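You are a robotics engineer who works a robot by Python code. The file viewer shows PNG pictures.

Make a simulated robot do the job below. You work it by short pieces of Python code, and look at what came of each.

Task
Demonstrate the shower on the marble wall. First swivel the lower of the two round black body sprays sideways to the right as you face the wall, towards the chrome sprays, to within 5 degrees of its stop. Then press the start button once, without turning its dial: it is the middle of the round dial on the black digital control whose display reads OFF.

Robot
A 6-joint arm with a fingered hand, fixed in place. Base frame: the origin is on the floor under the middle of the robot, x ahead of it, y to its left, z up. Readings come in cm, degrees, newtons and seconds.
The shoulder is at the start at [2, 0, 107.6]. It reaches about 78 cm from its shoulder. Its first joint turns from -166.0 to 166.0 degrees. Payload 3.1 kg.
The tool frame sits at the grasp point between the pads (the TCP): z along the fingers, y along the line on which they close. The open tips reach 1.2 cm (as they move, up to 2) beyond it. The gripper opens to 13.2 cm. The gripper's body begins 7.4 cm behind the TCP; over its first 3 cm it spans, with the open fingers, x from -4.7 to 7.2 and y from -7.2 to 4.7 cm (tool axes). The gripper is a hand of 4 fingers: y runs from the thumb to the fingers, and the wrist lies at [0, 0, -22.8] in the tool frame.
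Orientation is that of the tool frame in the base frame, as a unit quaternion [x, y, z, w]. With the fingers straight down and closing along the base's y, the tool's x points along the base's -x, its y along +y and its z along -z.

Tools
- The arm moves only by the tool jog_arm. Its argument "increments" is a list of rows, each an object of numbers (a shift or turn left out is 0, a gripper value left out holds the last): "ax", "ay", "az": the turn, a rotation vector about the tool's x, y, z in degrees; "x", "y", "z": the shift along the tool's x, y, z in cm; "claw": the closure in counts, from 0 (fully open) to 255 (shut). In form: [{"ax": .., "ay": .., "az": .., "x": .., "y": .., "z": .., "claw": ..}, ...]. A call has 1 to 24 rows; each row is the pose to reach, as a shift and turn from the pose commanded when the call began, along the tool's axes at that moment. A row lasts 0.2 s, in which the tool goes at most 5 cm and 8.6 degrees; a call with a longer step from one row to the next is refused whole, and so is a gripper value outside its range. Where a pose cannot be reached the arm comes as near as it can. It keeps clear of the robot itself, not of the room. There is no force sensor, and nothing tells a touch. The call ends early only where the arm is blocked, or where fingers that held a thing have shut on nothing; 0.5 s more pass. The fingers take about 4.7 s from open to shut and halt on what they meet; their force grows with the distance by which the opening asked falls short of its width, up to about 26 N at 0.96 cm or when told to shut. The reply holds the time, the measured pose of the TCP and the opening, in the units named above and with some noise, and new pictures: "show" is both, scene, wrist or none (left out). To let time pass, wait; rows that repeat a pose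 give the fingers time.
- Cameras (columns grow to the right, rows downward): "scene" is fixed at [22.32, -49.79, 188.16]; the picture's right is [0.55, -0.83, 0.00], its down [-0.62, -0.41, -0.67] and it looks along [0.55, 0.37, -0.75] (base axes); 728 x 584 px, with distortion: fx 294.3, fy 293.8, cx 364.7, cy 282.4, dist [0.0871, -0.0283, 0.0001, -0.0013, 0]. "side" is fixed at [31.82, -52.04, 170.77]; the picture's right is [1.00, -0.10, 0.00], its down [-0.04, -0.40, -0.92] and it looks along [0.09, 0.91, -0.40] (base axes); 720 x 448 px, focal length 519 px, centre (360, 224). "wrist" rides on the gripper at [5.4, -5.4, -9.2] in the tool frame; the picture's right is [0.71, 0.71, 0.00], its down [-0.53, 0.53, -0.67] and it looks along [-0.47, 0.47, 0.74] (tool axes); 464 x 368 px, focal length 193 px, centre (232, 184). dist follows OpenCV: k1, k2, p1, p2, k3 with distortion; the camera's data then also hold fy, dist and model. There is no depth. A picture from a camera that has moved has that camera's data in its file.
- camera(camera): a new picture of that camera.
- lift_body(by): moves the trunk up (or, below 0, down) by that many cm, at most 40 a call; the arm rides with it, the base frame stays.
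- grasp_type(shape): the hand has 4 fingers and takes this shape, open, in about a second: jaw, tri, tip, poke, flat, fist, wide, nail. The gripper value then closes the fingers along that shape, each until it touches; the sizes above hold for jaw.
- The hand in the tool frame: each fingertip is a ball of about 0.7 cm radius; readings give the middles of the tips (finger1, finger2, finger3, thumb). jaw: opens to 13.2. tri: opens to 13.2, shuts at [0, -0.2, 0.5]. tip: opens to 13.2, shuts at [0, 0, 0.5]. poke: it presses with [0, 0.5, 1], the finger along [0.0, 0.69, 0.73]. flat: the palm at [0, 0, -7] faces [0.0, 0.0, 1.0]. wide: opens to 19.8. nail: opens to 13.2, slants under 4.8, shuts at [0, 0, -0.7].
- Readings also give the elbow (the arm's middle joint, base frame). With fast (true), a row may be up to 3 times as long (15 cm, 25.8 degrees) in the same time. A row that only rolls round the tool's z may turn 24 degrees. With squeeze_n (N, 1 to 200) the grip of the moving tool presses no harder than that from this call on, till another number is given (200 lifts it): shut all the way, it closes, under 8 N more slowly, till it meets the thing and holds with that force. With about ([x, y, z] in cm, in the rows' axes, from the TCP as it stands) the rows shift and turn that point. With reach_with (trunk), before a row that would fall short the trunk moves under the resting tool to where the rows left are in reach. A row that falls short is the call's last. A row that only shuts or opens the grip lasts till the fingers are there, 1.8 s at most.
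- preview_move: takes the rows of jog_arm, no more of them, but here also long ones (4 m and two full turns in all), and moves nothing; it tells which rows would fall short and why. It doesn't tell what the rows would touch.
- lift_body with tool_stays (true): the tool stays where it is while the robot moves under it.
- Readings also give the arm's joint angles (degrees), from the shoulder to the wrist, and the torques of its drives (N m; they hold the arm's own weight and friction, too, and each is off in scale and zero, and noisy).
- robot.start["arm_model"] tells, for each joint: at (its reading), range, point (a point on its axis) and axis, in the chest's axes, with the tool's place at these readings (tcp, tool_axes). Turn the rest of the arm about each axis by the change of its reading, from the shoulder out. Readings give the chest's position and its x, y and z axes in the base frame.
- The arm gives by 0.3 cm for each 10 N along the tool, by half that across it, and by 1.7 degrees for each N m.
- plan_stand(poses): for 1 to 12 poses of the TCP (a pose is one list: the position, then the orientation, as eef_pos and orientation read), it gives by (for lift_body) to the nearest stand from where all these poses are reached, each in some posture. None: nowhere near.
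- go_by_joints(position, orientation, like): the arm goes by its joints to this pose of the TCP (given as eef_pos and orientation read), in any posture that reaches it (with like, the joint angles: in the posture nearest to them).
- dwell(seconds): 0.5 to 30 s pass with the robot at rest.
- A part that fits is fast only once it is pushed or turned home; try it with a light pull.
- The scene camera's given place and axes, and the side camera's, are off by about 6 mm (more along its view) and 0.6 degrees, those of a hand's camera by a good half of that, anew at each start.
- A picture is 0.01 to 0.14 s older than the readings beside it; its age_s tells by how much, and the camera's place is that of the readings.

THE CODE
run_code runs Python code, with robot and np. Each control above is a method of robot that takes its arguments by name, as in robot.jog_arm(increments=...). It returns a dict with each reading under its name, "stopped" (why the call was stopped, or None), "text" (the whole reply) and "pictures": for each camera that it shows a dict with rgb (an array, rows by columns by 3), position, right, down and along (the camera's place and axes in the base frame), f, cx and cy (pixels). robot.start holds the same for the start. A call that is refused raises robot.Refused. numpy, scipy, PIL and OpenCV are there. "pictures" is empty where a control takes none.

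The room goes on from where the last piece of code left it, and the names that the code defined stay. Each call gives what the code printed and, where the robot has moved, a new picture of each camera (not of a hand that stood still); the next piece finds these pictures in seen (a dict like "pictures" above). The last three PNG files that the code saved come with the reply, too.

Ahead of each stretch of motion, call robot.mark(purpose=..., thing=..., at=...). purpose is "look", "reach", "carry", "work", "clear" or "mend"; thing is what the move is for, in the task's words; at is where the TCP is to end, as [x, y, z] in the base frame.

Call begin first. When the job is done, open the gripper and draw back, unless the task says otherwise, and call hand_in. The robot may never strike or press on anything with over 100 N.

Request:
begin()

```text
The code runs in /workdir/runs/start0.
time: 0.0
eef_pos: [43.99, 1.78, 119.0]
orientation: [0.0, 1.0, 0.0, 0.0]
opening: 13.19
shape: jaw
fingertips: [[7.2, -0.01, 0.44], [0.04, 7.29, 0.47], [-7.27, -0.03, 0.49], [0.04, -7.3, 0.48]]
joint angles: [-2.4, 33.9, 0.0, 34.4, 0.0, 111.6, -87.6]
joint torques: [0.37, -8.34, 0.47, -4.67, 0.06, -0.05, -0.07]
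elbow: [20.32, 0.61, 128.37]
trunk travel left (down, up): [-20.0, 18.6]
chest position: [0.09, -0.01, 107.73]
chest axes: [[1.0, 0.0, -0.0006], [0.0, 1.0, -0.0004], [0.0006, 0.0004, 1.0]]
at 0 s; pictures: scene, wrist, side
```

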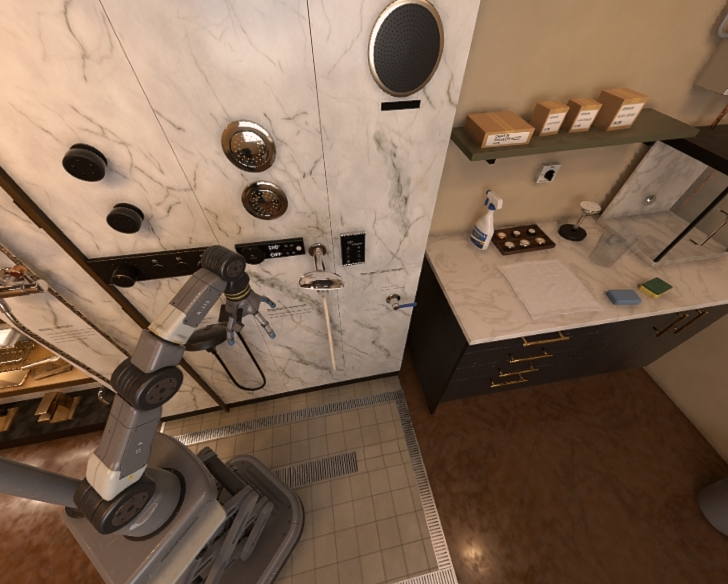

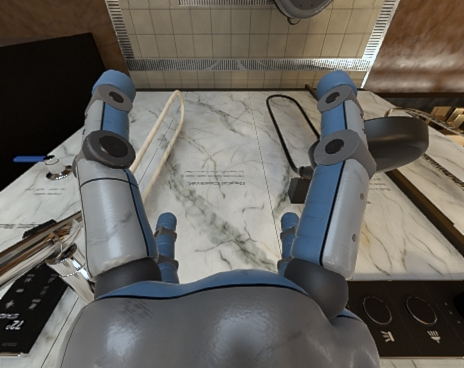

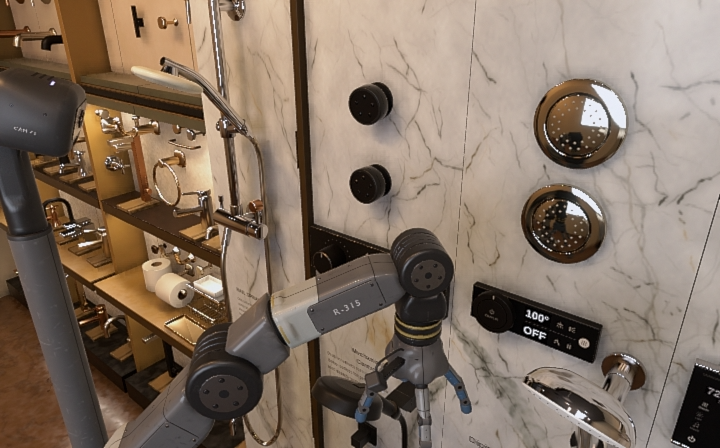

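```python
import numpy as np, cv2, json
from PIL import Image
S=robot.start
print(S.keys())
print(S['arm_model'])
for k,p in S['pictures'].items():
    print(k,{a:b for a,b in p.items() if a!='rgb'})
def crop(p,box,s,name):
    im=Image.fromarray(np.asarray(p['rgb']).astype(np.uint8)).crop(box)
    im=im.resize((im.width*s,im.height*s),Image.BICUBIC); im.save(name)
P=S['pictures']
crop(P['side'],(320,60,440,220),7,'a.png')
crop(P['scene'],(50,130,170,250),8,'b.png')
crop(P['side'],(460,260,620,380),7,'c.png')
```

```text
dict_keys(['stopped', 'text', 'time', 'eef_pos', 'orientation', 'opening', 'shape', 'fingertips', 'joint angles', 'joint torques', 'elbow', 'trunk travel left (down, up)', 'chest position', 'chest axes', 'pictures', 'arm_model'])
{'at': [-2.36, 33.93, 0.0, 34.43, -0.01, 111.64, -87.63], 'range': [[-164.0, 164.0], [-84.0, 118.0], [0.0, 0.0], [2.0, 147.0], [-164.0, 164.0], [-115.0, 115.0], [-172.0, 172.0]], 'point': [[1.94, -0.04, -15.28], [1.94, -0.04, -0.17], [6.53, 0.14, 6.67], [20.03, 0.7, 20.75], [26.82, 0.97, 27.07], [43.89, 1.68, 33.86], [43.89, 1.68, 26.86]], 'axis': [[0.0006, 0.0004, -1.0], [-0.0412, 0.9991, 0.0004], [0.0, 0.0, 0.0], [-0.0412, 0.9991, 0.0004], [0.9285, 0.0382, 0.3694], [-0.0412, 0.9992, 0.0003], [0.0006, 0.0003, -1.0]], 'slides': [False, False, False, False, False, False, False], 'tcp': [43.9, 1.68, 11.07], 'tool_axes': [[-1.0, 0.0001, -0.0006], [0.0001, 1.0, 0.0003], [0.0006, 0.0003, -1.0]]}
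scene {'position': array([ 22.32, -49.79, 188.16]), 'right': array([ 0.5534, -0.8329,  0.    ]), 'down': array([-0.6215, -0.4129, -0.6658]), 'along': array([ 0.5546,  0.3684, -0.7461]), 'f': 294.3, 'cx': 364.7, 'cy': 282.4, 'fy': 293.8, 'dist': array([ 0.0871, -0.0283,  0.0001, -0.0013,  0.    ]), 'model': 'radial', 'age_s': 0.056}
wrist {'position': array([ 38.76,  -3.71, 128.2 ]), 'right': array([-7.066e-01,  7.076e-01,  6.000e-04]), 'down': array([0.527 , 0.5257, 0.6678]), 'along': array([ 0.4723,  0.4721, -0.7443]), 'f': 193.0, 'cx': 232.0, 'cy': 184.0, 'age_s': 0.022}
side {'position': array([ 31.82, -52.04, 170.77]), 'right': array([ 0.9954, -0.096 ,  0.    ]), 'down': array([-0.0386, -0.4   , -0.9157]), 'along': array([ 0.0879,  0.9115, -0.4018]), 'f': 518.7, 'cx': 360.0, 'cy': 224.0, 'age_s': 0.059}
at 0 s; pictures: a.png, b.png, c.png
```

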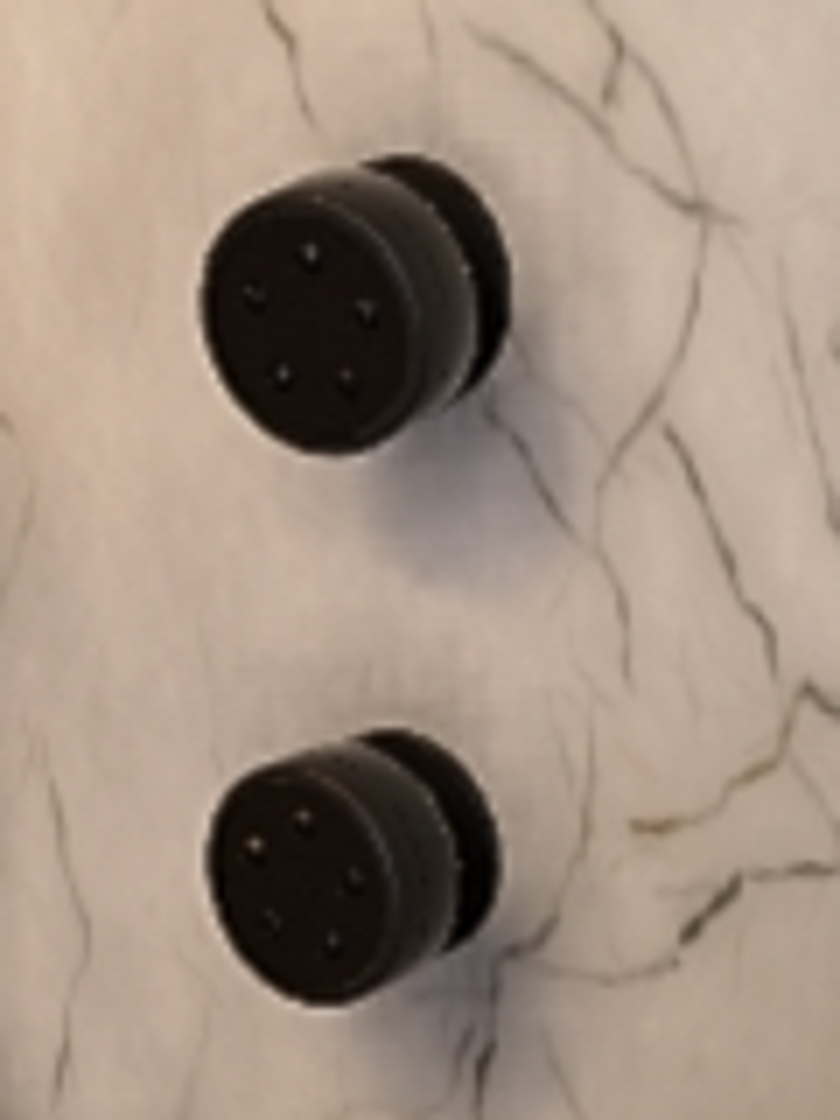

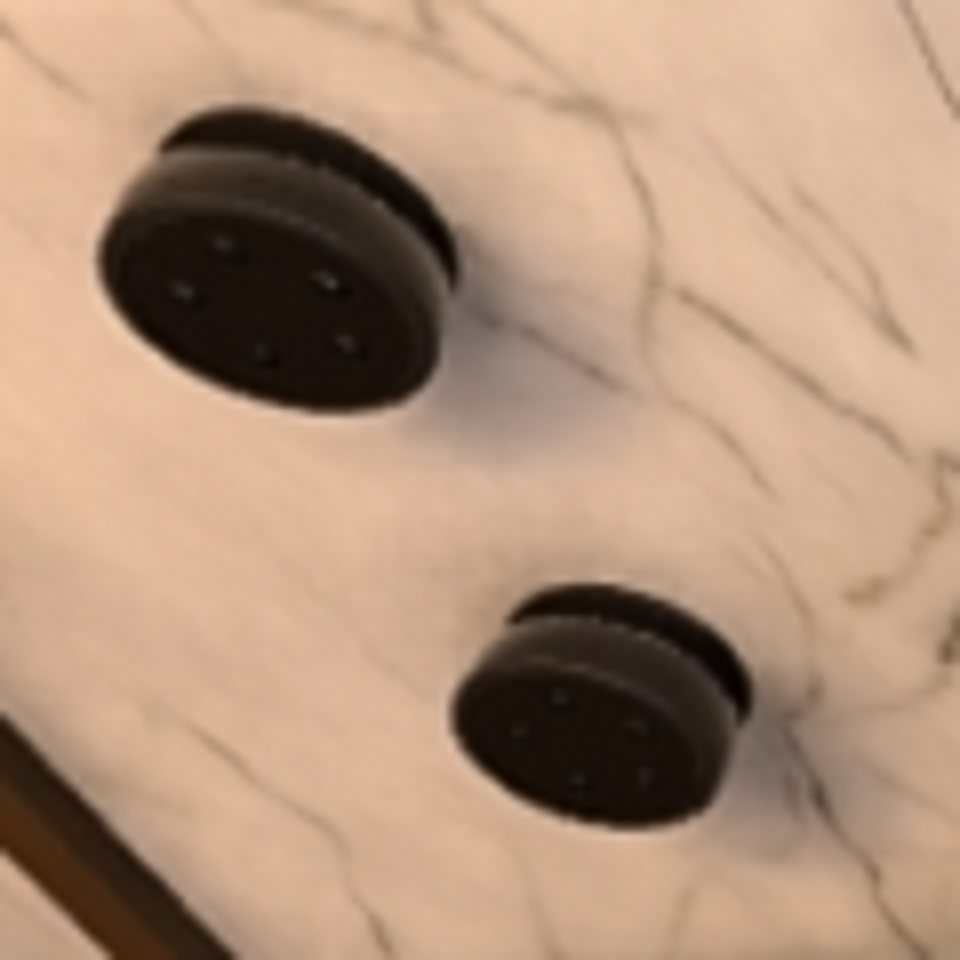

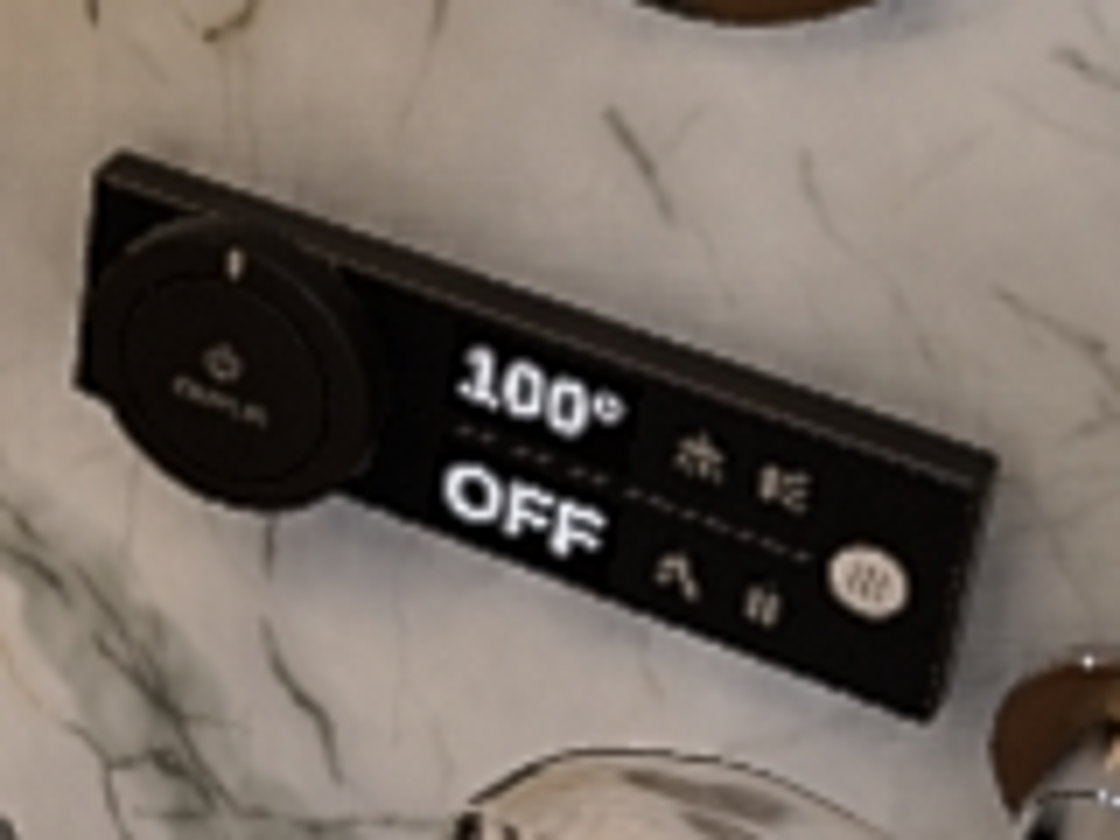

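```python
from scipy.spatial.transform import Rotation as Rot
from scipy.optimize import least_squares
def avg(cam,n=6):
    ims=[]
    for i in range(n):
        p=robot.camera(camera=cam)['pictures'][cam]; ims.append(np.asarray(p['rgb']).astype(float))
    p=dict(p); p['rgb']=np.mean(ims,0); return p
P0={c:avg(c) for c in ['scene','side','wrist']}
def Kd(p):
    K=np.array([[p['f'],0,p['cx']],[0,p.get('fy',p['f']),p['cy']],[0,0,1.]])
    return K,np.array(p.get('dist',np.zeros(5)),float)
def Rc(p):
    M=np.array([p['right'],p['down'],p['along']]); U,_,V=np.linalg.svd(M); return U@V
def ray(p,uv):
    K,d=Kd(p); x=cv2.undistortPoints(np.array([[uv]],float),K,d)[0,0]
    v=Rc(p).T@np.array([x[0],x[1],1]); return np.array(p['position']),v/np.linalg.norm(v)
def proj(p,X):
    K,d=Kd(p); X=np.atleast_2d(np.array(X,float)); Y=(X-p['position'])@Rc(p).T
    return cv2.projectPoints(Y,np.zeros(3),np.zeros(3),K,d)[0][:,0]
def tri(*obs):
    A=np.zeros((3,3));b=np.zeros(3)
    for p,uv in obs:
        o,v=ray(p,uv); M=np.eye(3)-np.outer(v,v); A+=M;b+=M@o
    X=np.linalg.solve(A,b); return X,[np.round(proj(p,X)[0]-uv,1) for p,uv in obs]
def onplane(p,uv,n,d):
    o,v=ray(p,uv); n=np.array(n,float); return o+v*(d-n@o)/(n@v)
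def crop(p,box,s,name,g=1.0):
    a=np.asarray(p['rgb']).astype(float); a=255*(a/255)**g
    im=Image.fromarray(a.clip(0,255).astype(np.uint8)).crop(box)
    im=im.resize((im.width*s,im.height*s),Image.BICUBIC); im.save(name)
np.set_printoptions(precision=2,suppress=True)
sc,sd,wr=P0['scene'],P0['side'],P0['wrist']
def a(u,v): return (320+u/7-.5,60+v/7-.5)
def b(u,v): return (50+u/8-.5,130+v/8-.5)
for n,x,y in [('up face',a(310,322),b(268,302)),('low face',a(303,880),b(588,742)),('vein',a(706,210),b(603,108)),('vein2',a(640,828),b(852,597)),('vein3',a(668,425),b(678,290))]:
    print(n,tri((sd,x),(sc,y)))
for uv in [(230,403),(300,389),(399,372)]: print(onplane(sc,uv,[0,0,1],0))
for uv in [(140,91),(230,91),(310,90)]: print(onplane(wr,uv,[0,0,1],0))
crop(sc,(0,0,480,440),3,'a.png');crop(sd,(280,0,720,448),3,'b.png');crop(wr,(0,0,464,368),3,'c.png')
```

```text
up face (array([ 41.41,  36.97, 153.87]), [array([ 2.1, -1.3]), array([-1.1,  1.6])])
low face (array([ 41.24,  37.43, 139.24]), [array([ 1.5, -0.9]), array([-0.7,  1.1])])
vein (array([ 50.36,  33.64, 156.92]), [array([ 1.9, -1.1]), array([-0.9,  1.2])])
vein2 (array([ 49.61,  35.21, 141.09]), [array([ 1.1, -0.6]), array([-0.5,  0.7])])
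vein3 (array([ 49.83,  34.6 , 151.62]), [array([ 1.6, -0.9]), array([-0.8,  1. ])])
[33.6  56.94  0.  ]
[62.98 26.89  0.  ]
[107.85 -20.55   0.  ]
[105.5  -17.95   0.  ]
[65.89 21.72  0.  ]
[30.37 56.48  0.  ]
at 0 s; pictures: a.png, b.png, c.png
```

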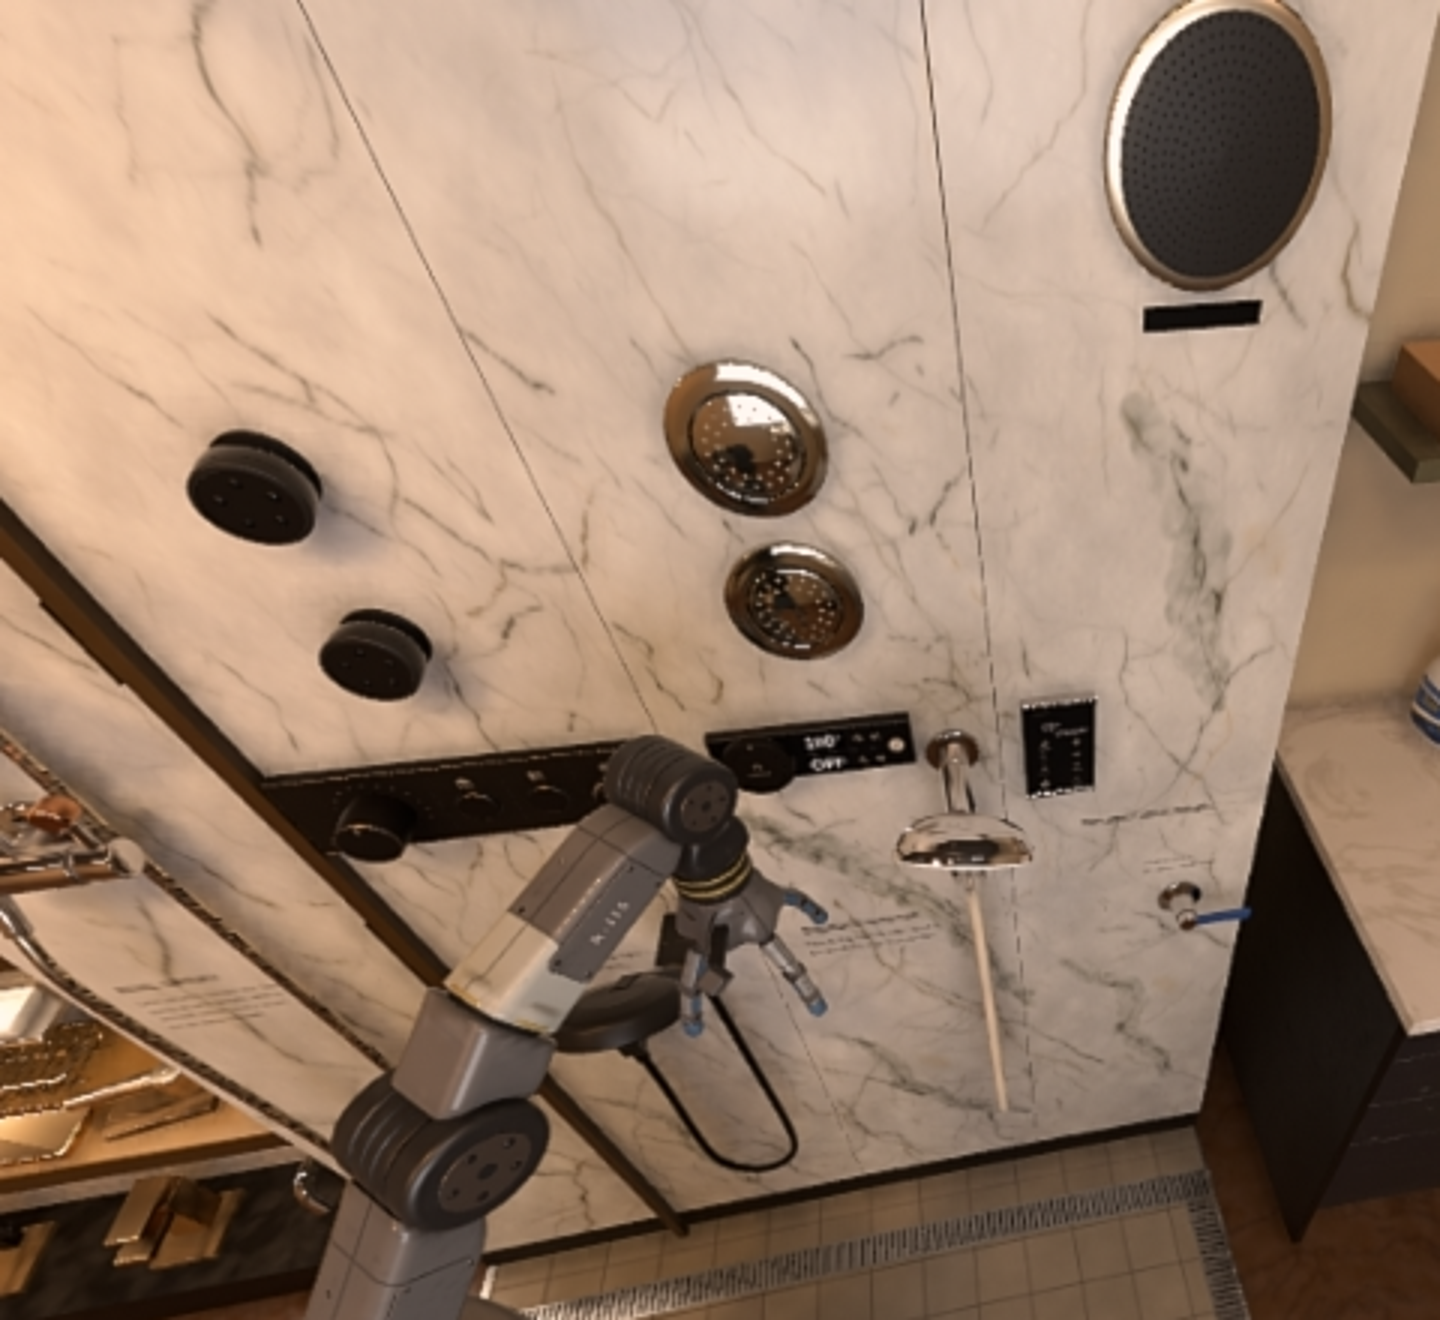

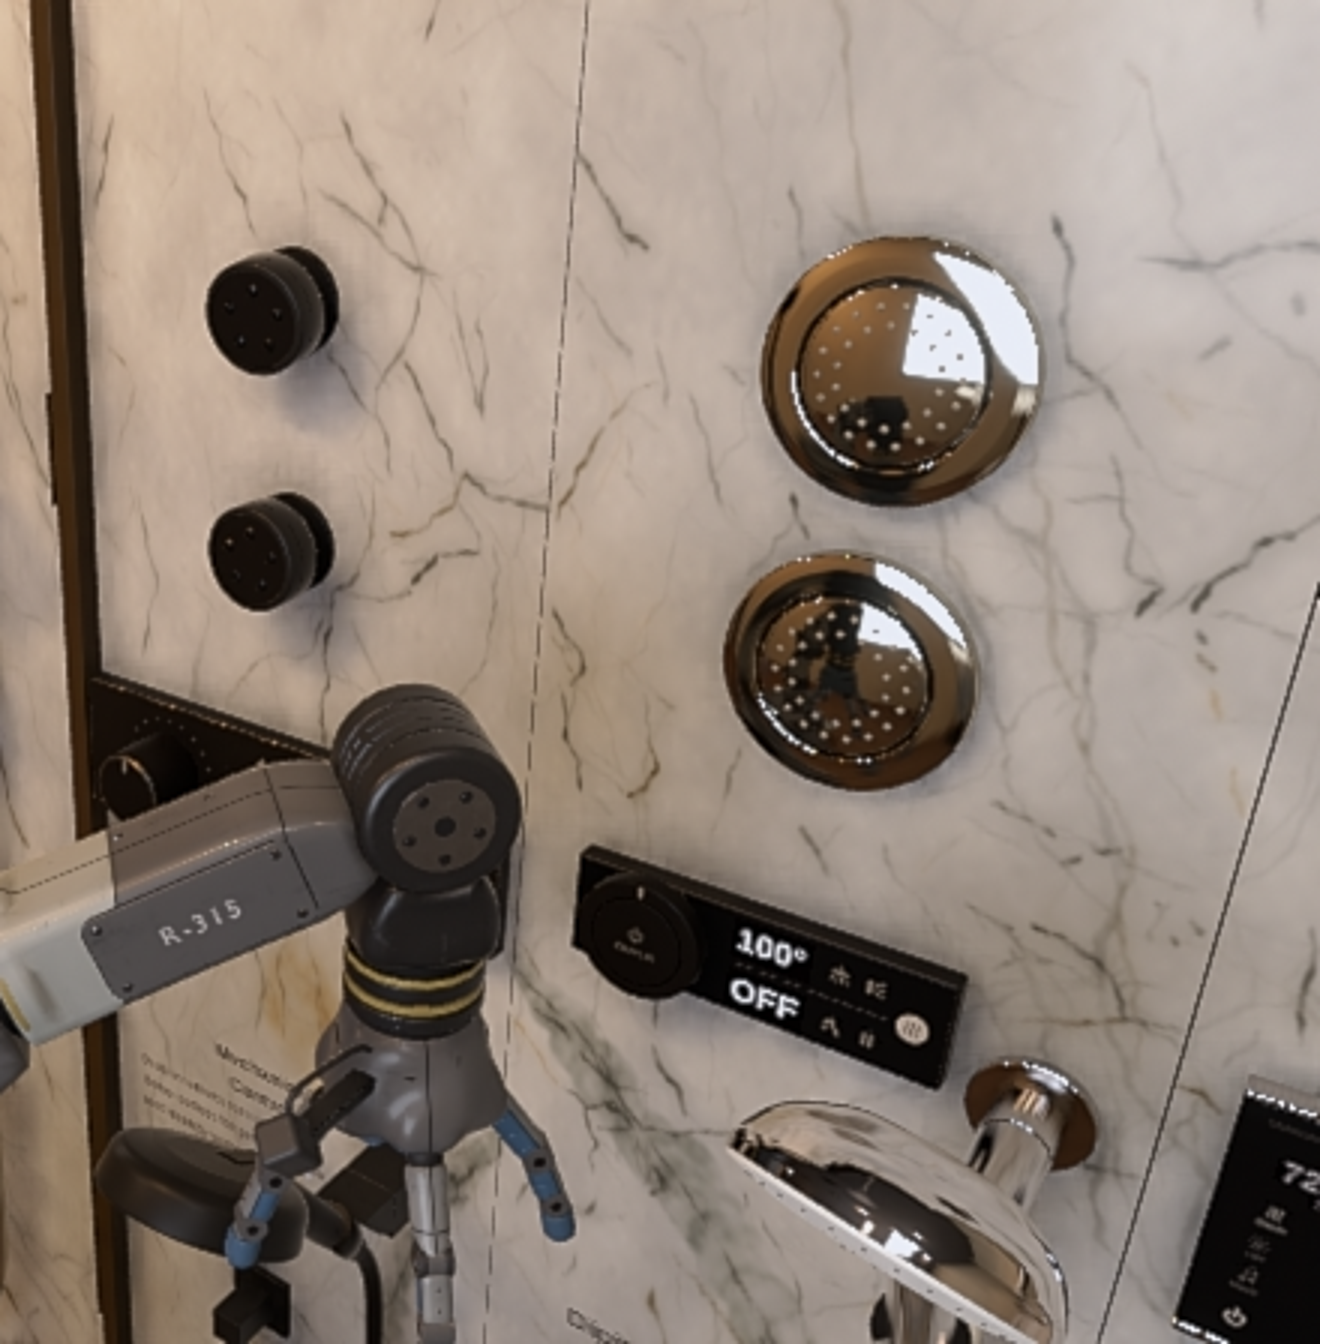

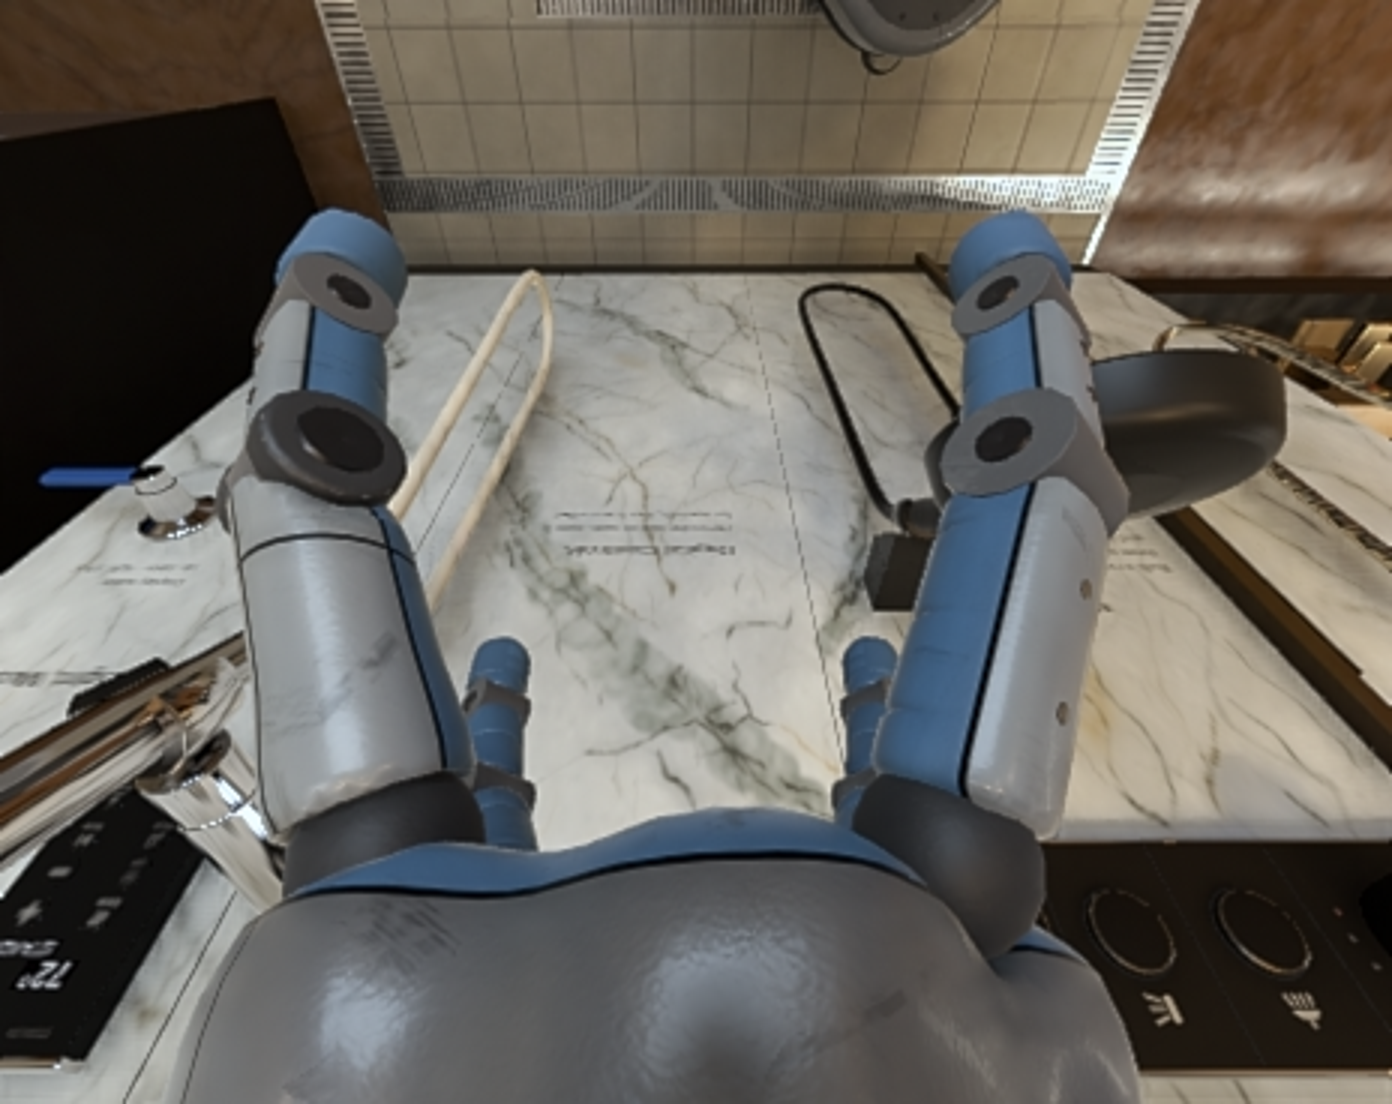

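```python
def wallaxes(th):
    th=np.radians(th); return np.array([np.sin(th),-np.cos(th),0]),np.array([np.cos(th),np.sin(th),0])
U,N=wallaxes(45); Z=np.array([0,0,1.])
def rect(p,d,ur=(-15,95),zr=(70,180),s=10,th=45):
    U,N=wallaxes(th)
    us=np.arange(ur[0],ur[1],1/s); zs=np.arange(zr[1],zr[0],-1/s)
    uu,zz=np.meshgrid(us,zs); X=uu[...,None]*U+zz[...,None]*Z+d*N
    m=proj(p,X.reshape(-1,3)).reshape(*uu.shape,2).astype(np.float32)
    dep=(X-p['position'])@p['along']; m[dep<1]=-100
    return cv2.remap(np.asarray(p['rgb']).astype(np.float32),m[...,0],m[...,1],cv2.INTER_CUBIC).clip(0,255),m
RS=[rect(p,61.5) for p in (sc,sd,wr)]
for r,n in zip(RS,'abc'): Image.fromarray(r[0].astype(np.uint8)).save(n+'.png')
```

```text
at 0 s; pictures: a.png, b.png, c.png
```

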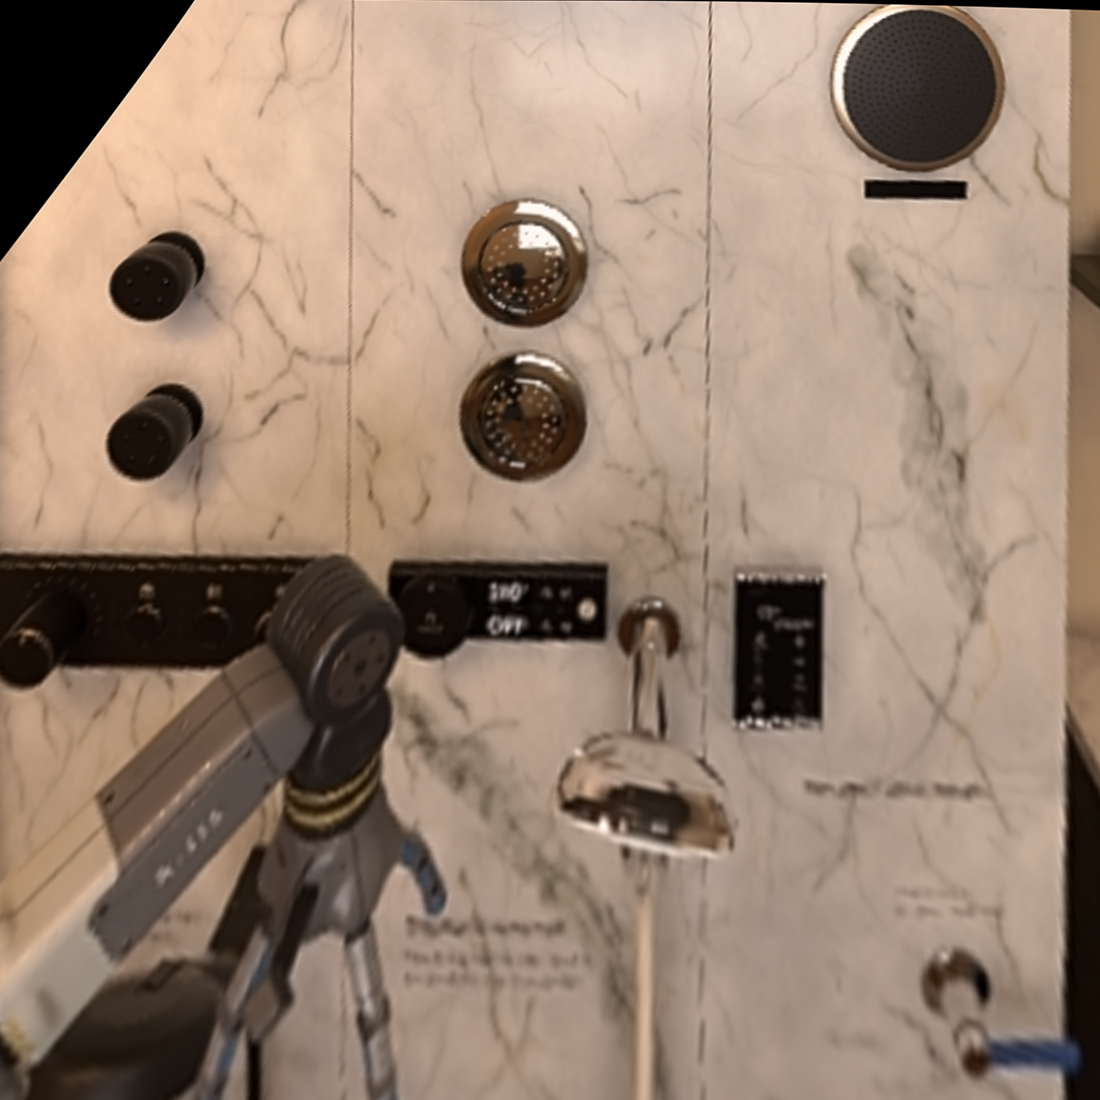

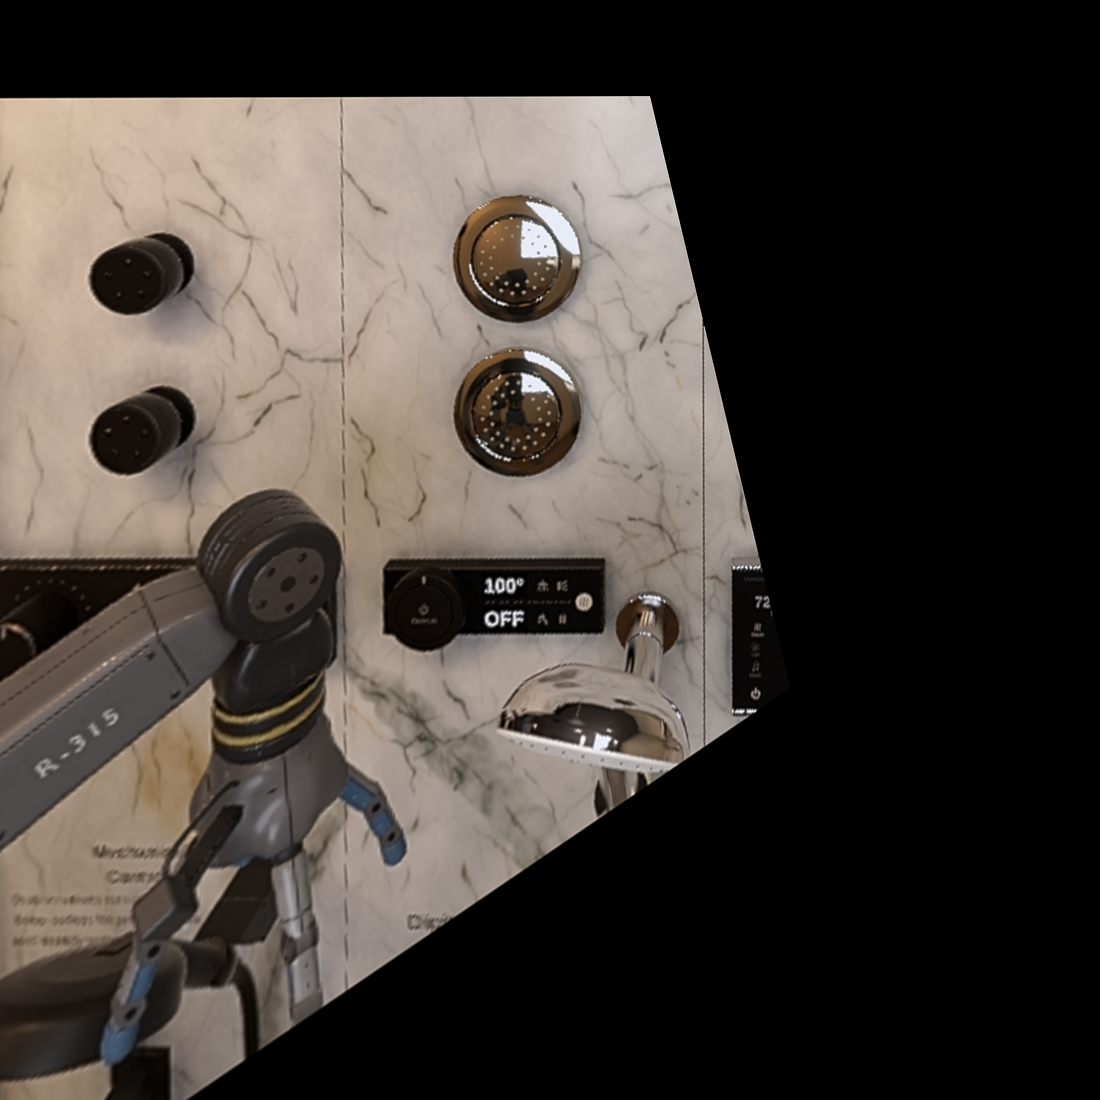

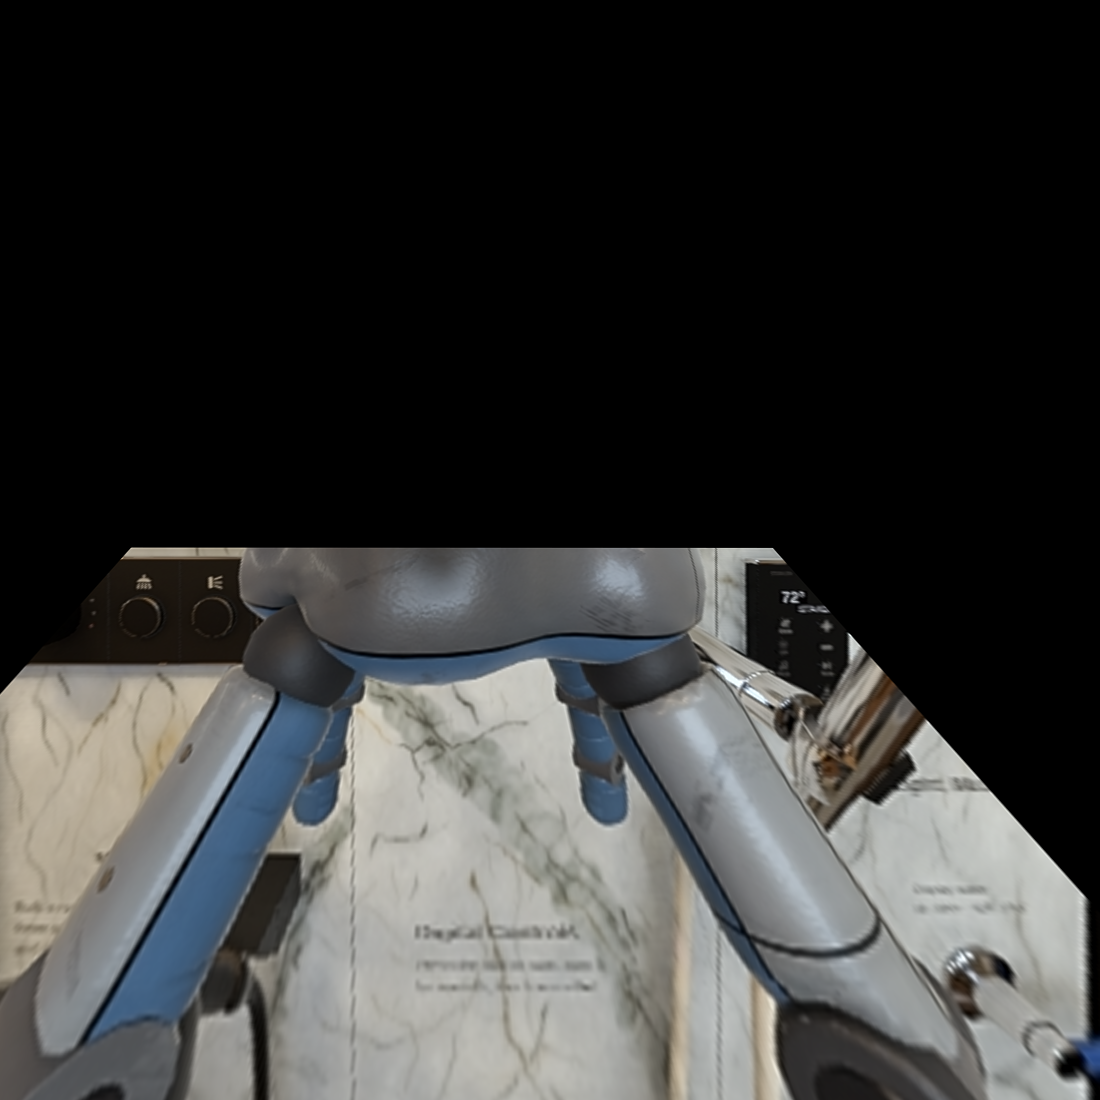

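```python
def hp(im):
    g=np.log(im.mean(2)+5).astype(np.float32); return cv2.GaussianBlur(g,(0,0),2)-cv2.GaussianBlur(g,(0,0),9)
def match(A,B,mask,step=30,h=30,R=22,thr=0.75):
    a,b=hp(A[0]),hp(B[0]); out=[]
    for y in range(h+R,a.shape[0]-h-R,step):
        for x in range(h+R,a.shape[1]-h-R,step):
            if not mask[y-h:y+h+1,x-h:x+h+1].all(): continue
            t=a[y-h:y+h+1,x-h:x+h+1]
            gx,gy=np.gradient(t); ev=np.linalg.eigvalsh([[ (gx*gx).sum(),(gx*gy).sum()],[(gx*gy).sum(),(gy*gy).sum()]])
            if ev[0]<0.2*ev[1] or t.std()<0.006: continue
            r=cv2.matchTemplate(b[y-h-R:y+h+R+1,x-h-R:x+h+R+1],t,cv2.TM_CCOEFF_NORMED)
            _,mx,_,(i,j)=cv2.minMaxLoc(r)
            if mx<thr or i in(0,2*R) or j in (0,2*R): continue
            di=0.5*(r[j,i-1]-r[j,i+1])/(r[j,i-1]-2*r[j,i]+r[j,i+1]); dj=0.5*(r[j-1,i]-r[j+1,i])/(r[j-1,i]-2*r[j,i]+r[j+1,i])
            xb,yb=x+i-R+di,y+j-R+dj
            uvb=np.array([cv2.getRectSubPix(np.ascontiguousarray(B[1][...,k]),(1,1),(float(xb),float(yb)))[0,0] for k in (0,1)])
            out.append((A[1][y,x].astype(float),uvb.astype(float),(x,y,xb-x,yb-y,mx)))
    return out
def wallmask(R,polys=()):
    m=(cv2.GaussianBlur(R[0].mean(2),(0,0),3)>85).astype(np.uint8)
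    for pl in polys: cv2.fillPoly(m,[np.array(pl,np.int32)],0)
    return cv2.erode(m,np.ones((21,21),np.uint8))>0
chr_=[(450,190),(590,190),(590,485),(450,485)]
M0=wallmask(RS[0],[chr_,[(550,720),(620,590),(690,590),(740,860),(665,870),(665,1100),(630,1100),(620,860),(550,830)],[(0,900),(320,550),(410,600),(390,800),(450,900),(400,920),(400,1100),(0,1100)]])
M1=wallmask(RS[1],[chr_,[(490,670),(620,590),(690,590),(700,800),(490,800)],[(0,640),(260,480),(345,520),(345,750),(410,850),(330,900),(330,1100),(0,1100)]])
M2=wallmask(RS[2],[[(0,990),(240,650),(240,540),(700,540),(930,650),(840,820),(1000,1100),(665,1100),(665,830),(575,830),(550,670),(365,685),(340,825),(300,830),(190,1100),(0,1100)]])
m01=match(RS[0],RS[1],M0&M1); m02=match(RS[0],RS[2],M0&M2,step=20,h=25,thr=.7); m12=match(RS[1],RS[2],M1&M2,step=15,h=22,thr=.7)
print(len(m01),len(m02),len(m12))
print(np.array([m[2] for m in m02])); print(np.array([m[2] for m in m12]))
tips=np.array(S['eef_pos'])+Rot.from_quat(S['orientation']).apply(S['fingertips'])
for p in (sc,sd,wr): print(proj(p,tips))
def overlay(p,box,s,name,pts=(),lines=(),g=1.0):
    a=255*(np.asarray(p['rgb']).astype(float)/255)**g
    im=np.array(Image.fromarray(a.clip(0,255).astype(np.uint8)).crop(box).resize(((box[2]-box[0])*s,(box[3]-box[1])*s),Image.BICUBIC))
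    f=lambda X:((proj(p,X)+.5-np.array(box[:2]))*s-.5).round().astype(np.int32)
    if len(pts):
        for q in f(pts): cv2.drawMarker(im,tuple(int(v) for v in q),(255,0,0),cv2.MARKER_CROSS,10,1)
    for L in lines: cv2.polylines(im,[f(L)],False,(0,255,0),1,cv2.LINE_AA)
    if name: Image.fromarray(im).save(name)
    return im
overlay(sc,(210,290,290,360),12,'a.png',tips);overlay(sd,(340,360,490,448),8,'b.png',tips);overlay(wr,(0,0,464,368),3,'c.png',tips)
```

```text
38 86 5
[[  87.    707.     -0.11    6.5     0.94]
 [ 107.    707.      1.01    5.44    0.96]
 [ 467.    727.      8.99    1.06    0.97]
 [ 487.    727.      8.7     1.16    0.96]
 [ 507.    727.      9.33    0.53    0.94]
 [  67.    747.     -0.66    8.22    0.97]
 [ 467.    747.      8.93    1.5     0.94]
 [ 487.    747.      9.23    1.14    0.96]
 [ 507.    747.      9.7     0.48    0.95]
 [ 447.    767.      9.03    1.95    0.96]
 [ 467.    767.      9.38    2.03    0.97]
 [ 487.    767.      9.43    1.76    0.97]
 [ 507.    767.     10.      1.59    0.98]
 [ 447.    787.      9.26    2.81    0.98]
 [ 467.    787.      9.5     2.52    0.98]
 [ 487.    787.      9.66    1.97    0.98]
 [ 507.    787.      9.97    1.75    0.99]
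 [ 467.    807.      9.74    2.63    0.98]
 [ 487.    807.     10.05    2.15    0.98]
 [ 507.    807.     10.3     2.17    0.98]
 [ 467.    827.     10.08    3.01    0.97]
 [ 487.    827.     10.43    2.56    0.97]
 [ 507.    827.     10.64    2.85    0.96]
 [ 927.    827.     17.49   -5.35    0.97]
 [ 487.    847.     10.88    3.2     0.94]
 [ 507.    847.     11.14    2.96    0.96]
 [ 487.    867.     10.29    3.61    0.97]
 [ 507.    867.     11.73    4.07    0.94]
 [ 927.    867.     18.48   -2.41    0.86]
 [ 947.    867.     18.18   -3.25    0.84]
 [ 967.    867.     19.06   -1.6     0.82]
 [ 507.    887.     12.01    4.31    0.94]
 [ 527.    887.     12.35    3.23    0.97]
 [ 547.    887.     12.45    2.79    0.97]
 [ 947.    887.     19.74   -3.07    0.86]
 [ 967.    887.     19.7    -3.26    0.85]
 [ 987.    887.     19.39   -3.03    0.88]
 [1007.    887.    -18.93  -21.39    0.77]
 [ 487.    907.     11.31    5.21    0.93]
 [ 507.    907.     10.99    5.01    0.92]
 [ 527.    907.     12.42    4.39    0.92]
 [ 547.    907.     12.25    3.57    0.92]
 [ 567.    907.     12.55    3.14    0.92]
 [ 947.    907.     19.82   -3.47    0.85]
 [ 967.    907.     19.65   -3.56    0.85]
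 [ 987.    907.     20.13   -3.89    0.94]
 [1007.    907.     19.52   -2.61    0.87]
 [ 487.    927.     11.59    5.08    0.91]
 [ 507.    927.     11.45    4.58    0.89]
 [ 527.    927.     12.03    4.12    0.87]
 [ 547.    927.     11.84    3.41    0.86]
 [ 567.    927.     12.67    2.94    0.87]
 [ 467.    947.     11.95    5.24    0.84]
 [ 487.    947.     11.95    5.21    0.89]
 [ 507.    947.     12.22    5.03    0.89]
 [ 527.    947.     12.35    4.72    0.83]
 [ 547.    947.     12.6     4.18    0.8 ]
 [ 567.    947.     12.93    3.82    0.83]
 [ 447.    967.     10.81    6.88    0.78]
 [ 467.    967.     12.12    6.27    0.83]
 [ 487.    967.     12.02    5.74    0.87]
 [ 507.    967.     12.1     5.47    0.89]
 [ 527.    967.     12.67    5.42    0.83]
 [ 547.    967.     15.41    4.9     0.83]
 [ 567.    967.     14.39    4.88    0.84]
 [ 587.    967.     14.77    4.78    0.88]
 [ 447.    987.     11.78    7.14    0.75]
 [ 467.    987.     12.35    6.4     0.79]
 [ 487.    987.     12.16    5.7     0.86]
 [ 507.    987.     12.51    5.27    0.88]
 [ 527.    987.     13.37    5.03    0.86]
 [ 547.    987.     14.37    4.64    0.85]
 [ 567.    987.     15.26    4.74    0.84]
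 [ 587.    987.     15.26    4.92    0.91]
 [ 447.   1007.     13.27    6.53    0.79]
 [ 467.   1007.     13.32    6.59    0.91]
 [ 527.   1007.     14.03    4.53    0.88]
 [ 547.   1007.     14.87    3.5     0.88]
 [ 567.   1007.     16.58    3.27    0.89]
 [ 587.   1007.     15.72    3.6     0.93]
 [ 567.   1027.     14.15    5.99    0.93]
 [ 587.   1027.     15.38    5.98    0.96]
 [ 527.   1047.     13.98    8.06    0.95]
 [ 547.   1047.     13.83    7.69    0.95]
 [ 567.   1047.     14.1     6.26    0.9 ]
 [ 587.   1047.     15.19    5.59    0.92]]
[[449.   809.     8.92   6.47   0.99]
 [449.   824.     8.98   6.76   0.99]
 [449.   839.     8.84   7.4    0.97]
 [464.   839.     8.92   7.22   0.99]
 [479.   839.     8.96   7.31   0.98]]
[[231.73 343.37]
 [235.07 312.47]
 [272.76 306.63]
 [272.27 336.63]]
[[358.4  416.09]
 [401.41 376.93]
 [462.58 409.03]
 [421.22 455.5 ]]
[[347.03  83.59]
 [298.1  220.86]
 [170.83 220.73]
 [123.39  81.36]]
at 0 s; pictures: a.png, b.png, c.png
```

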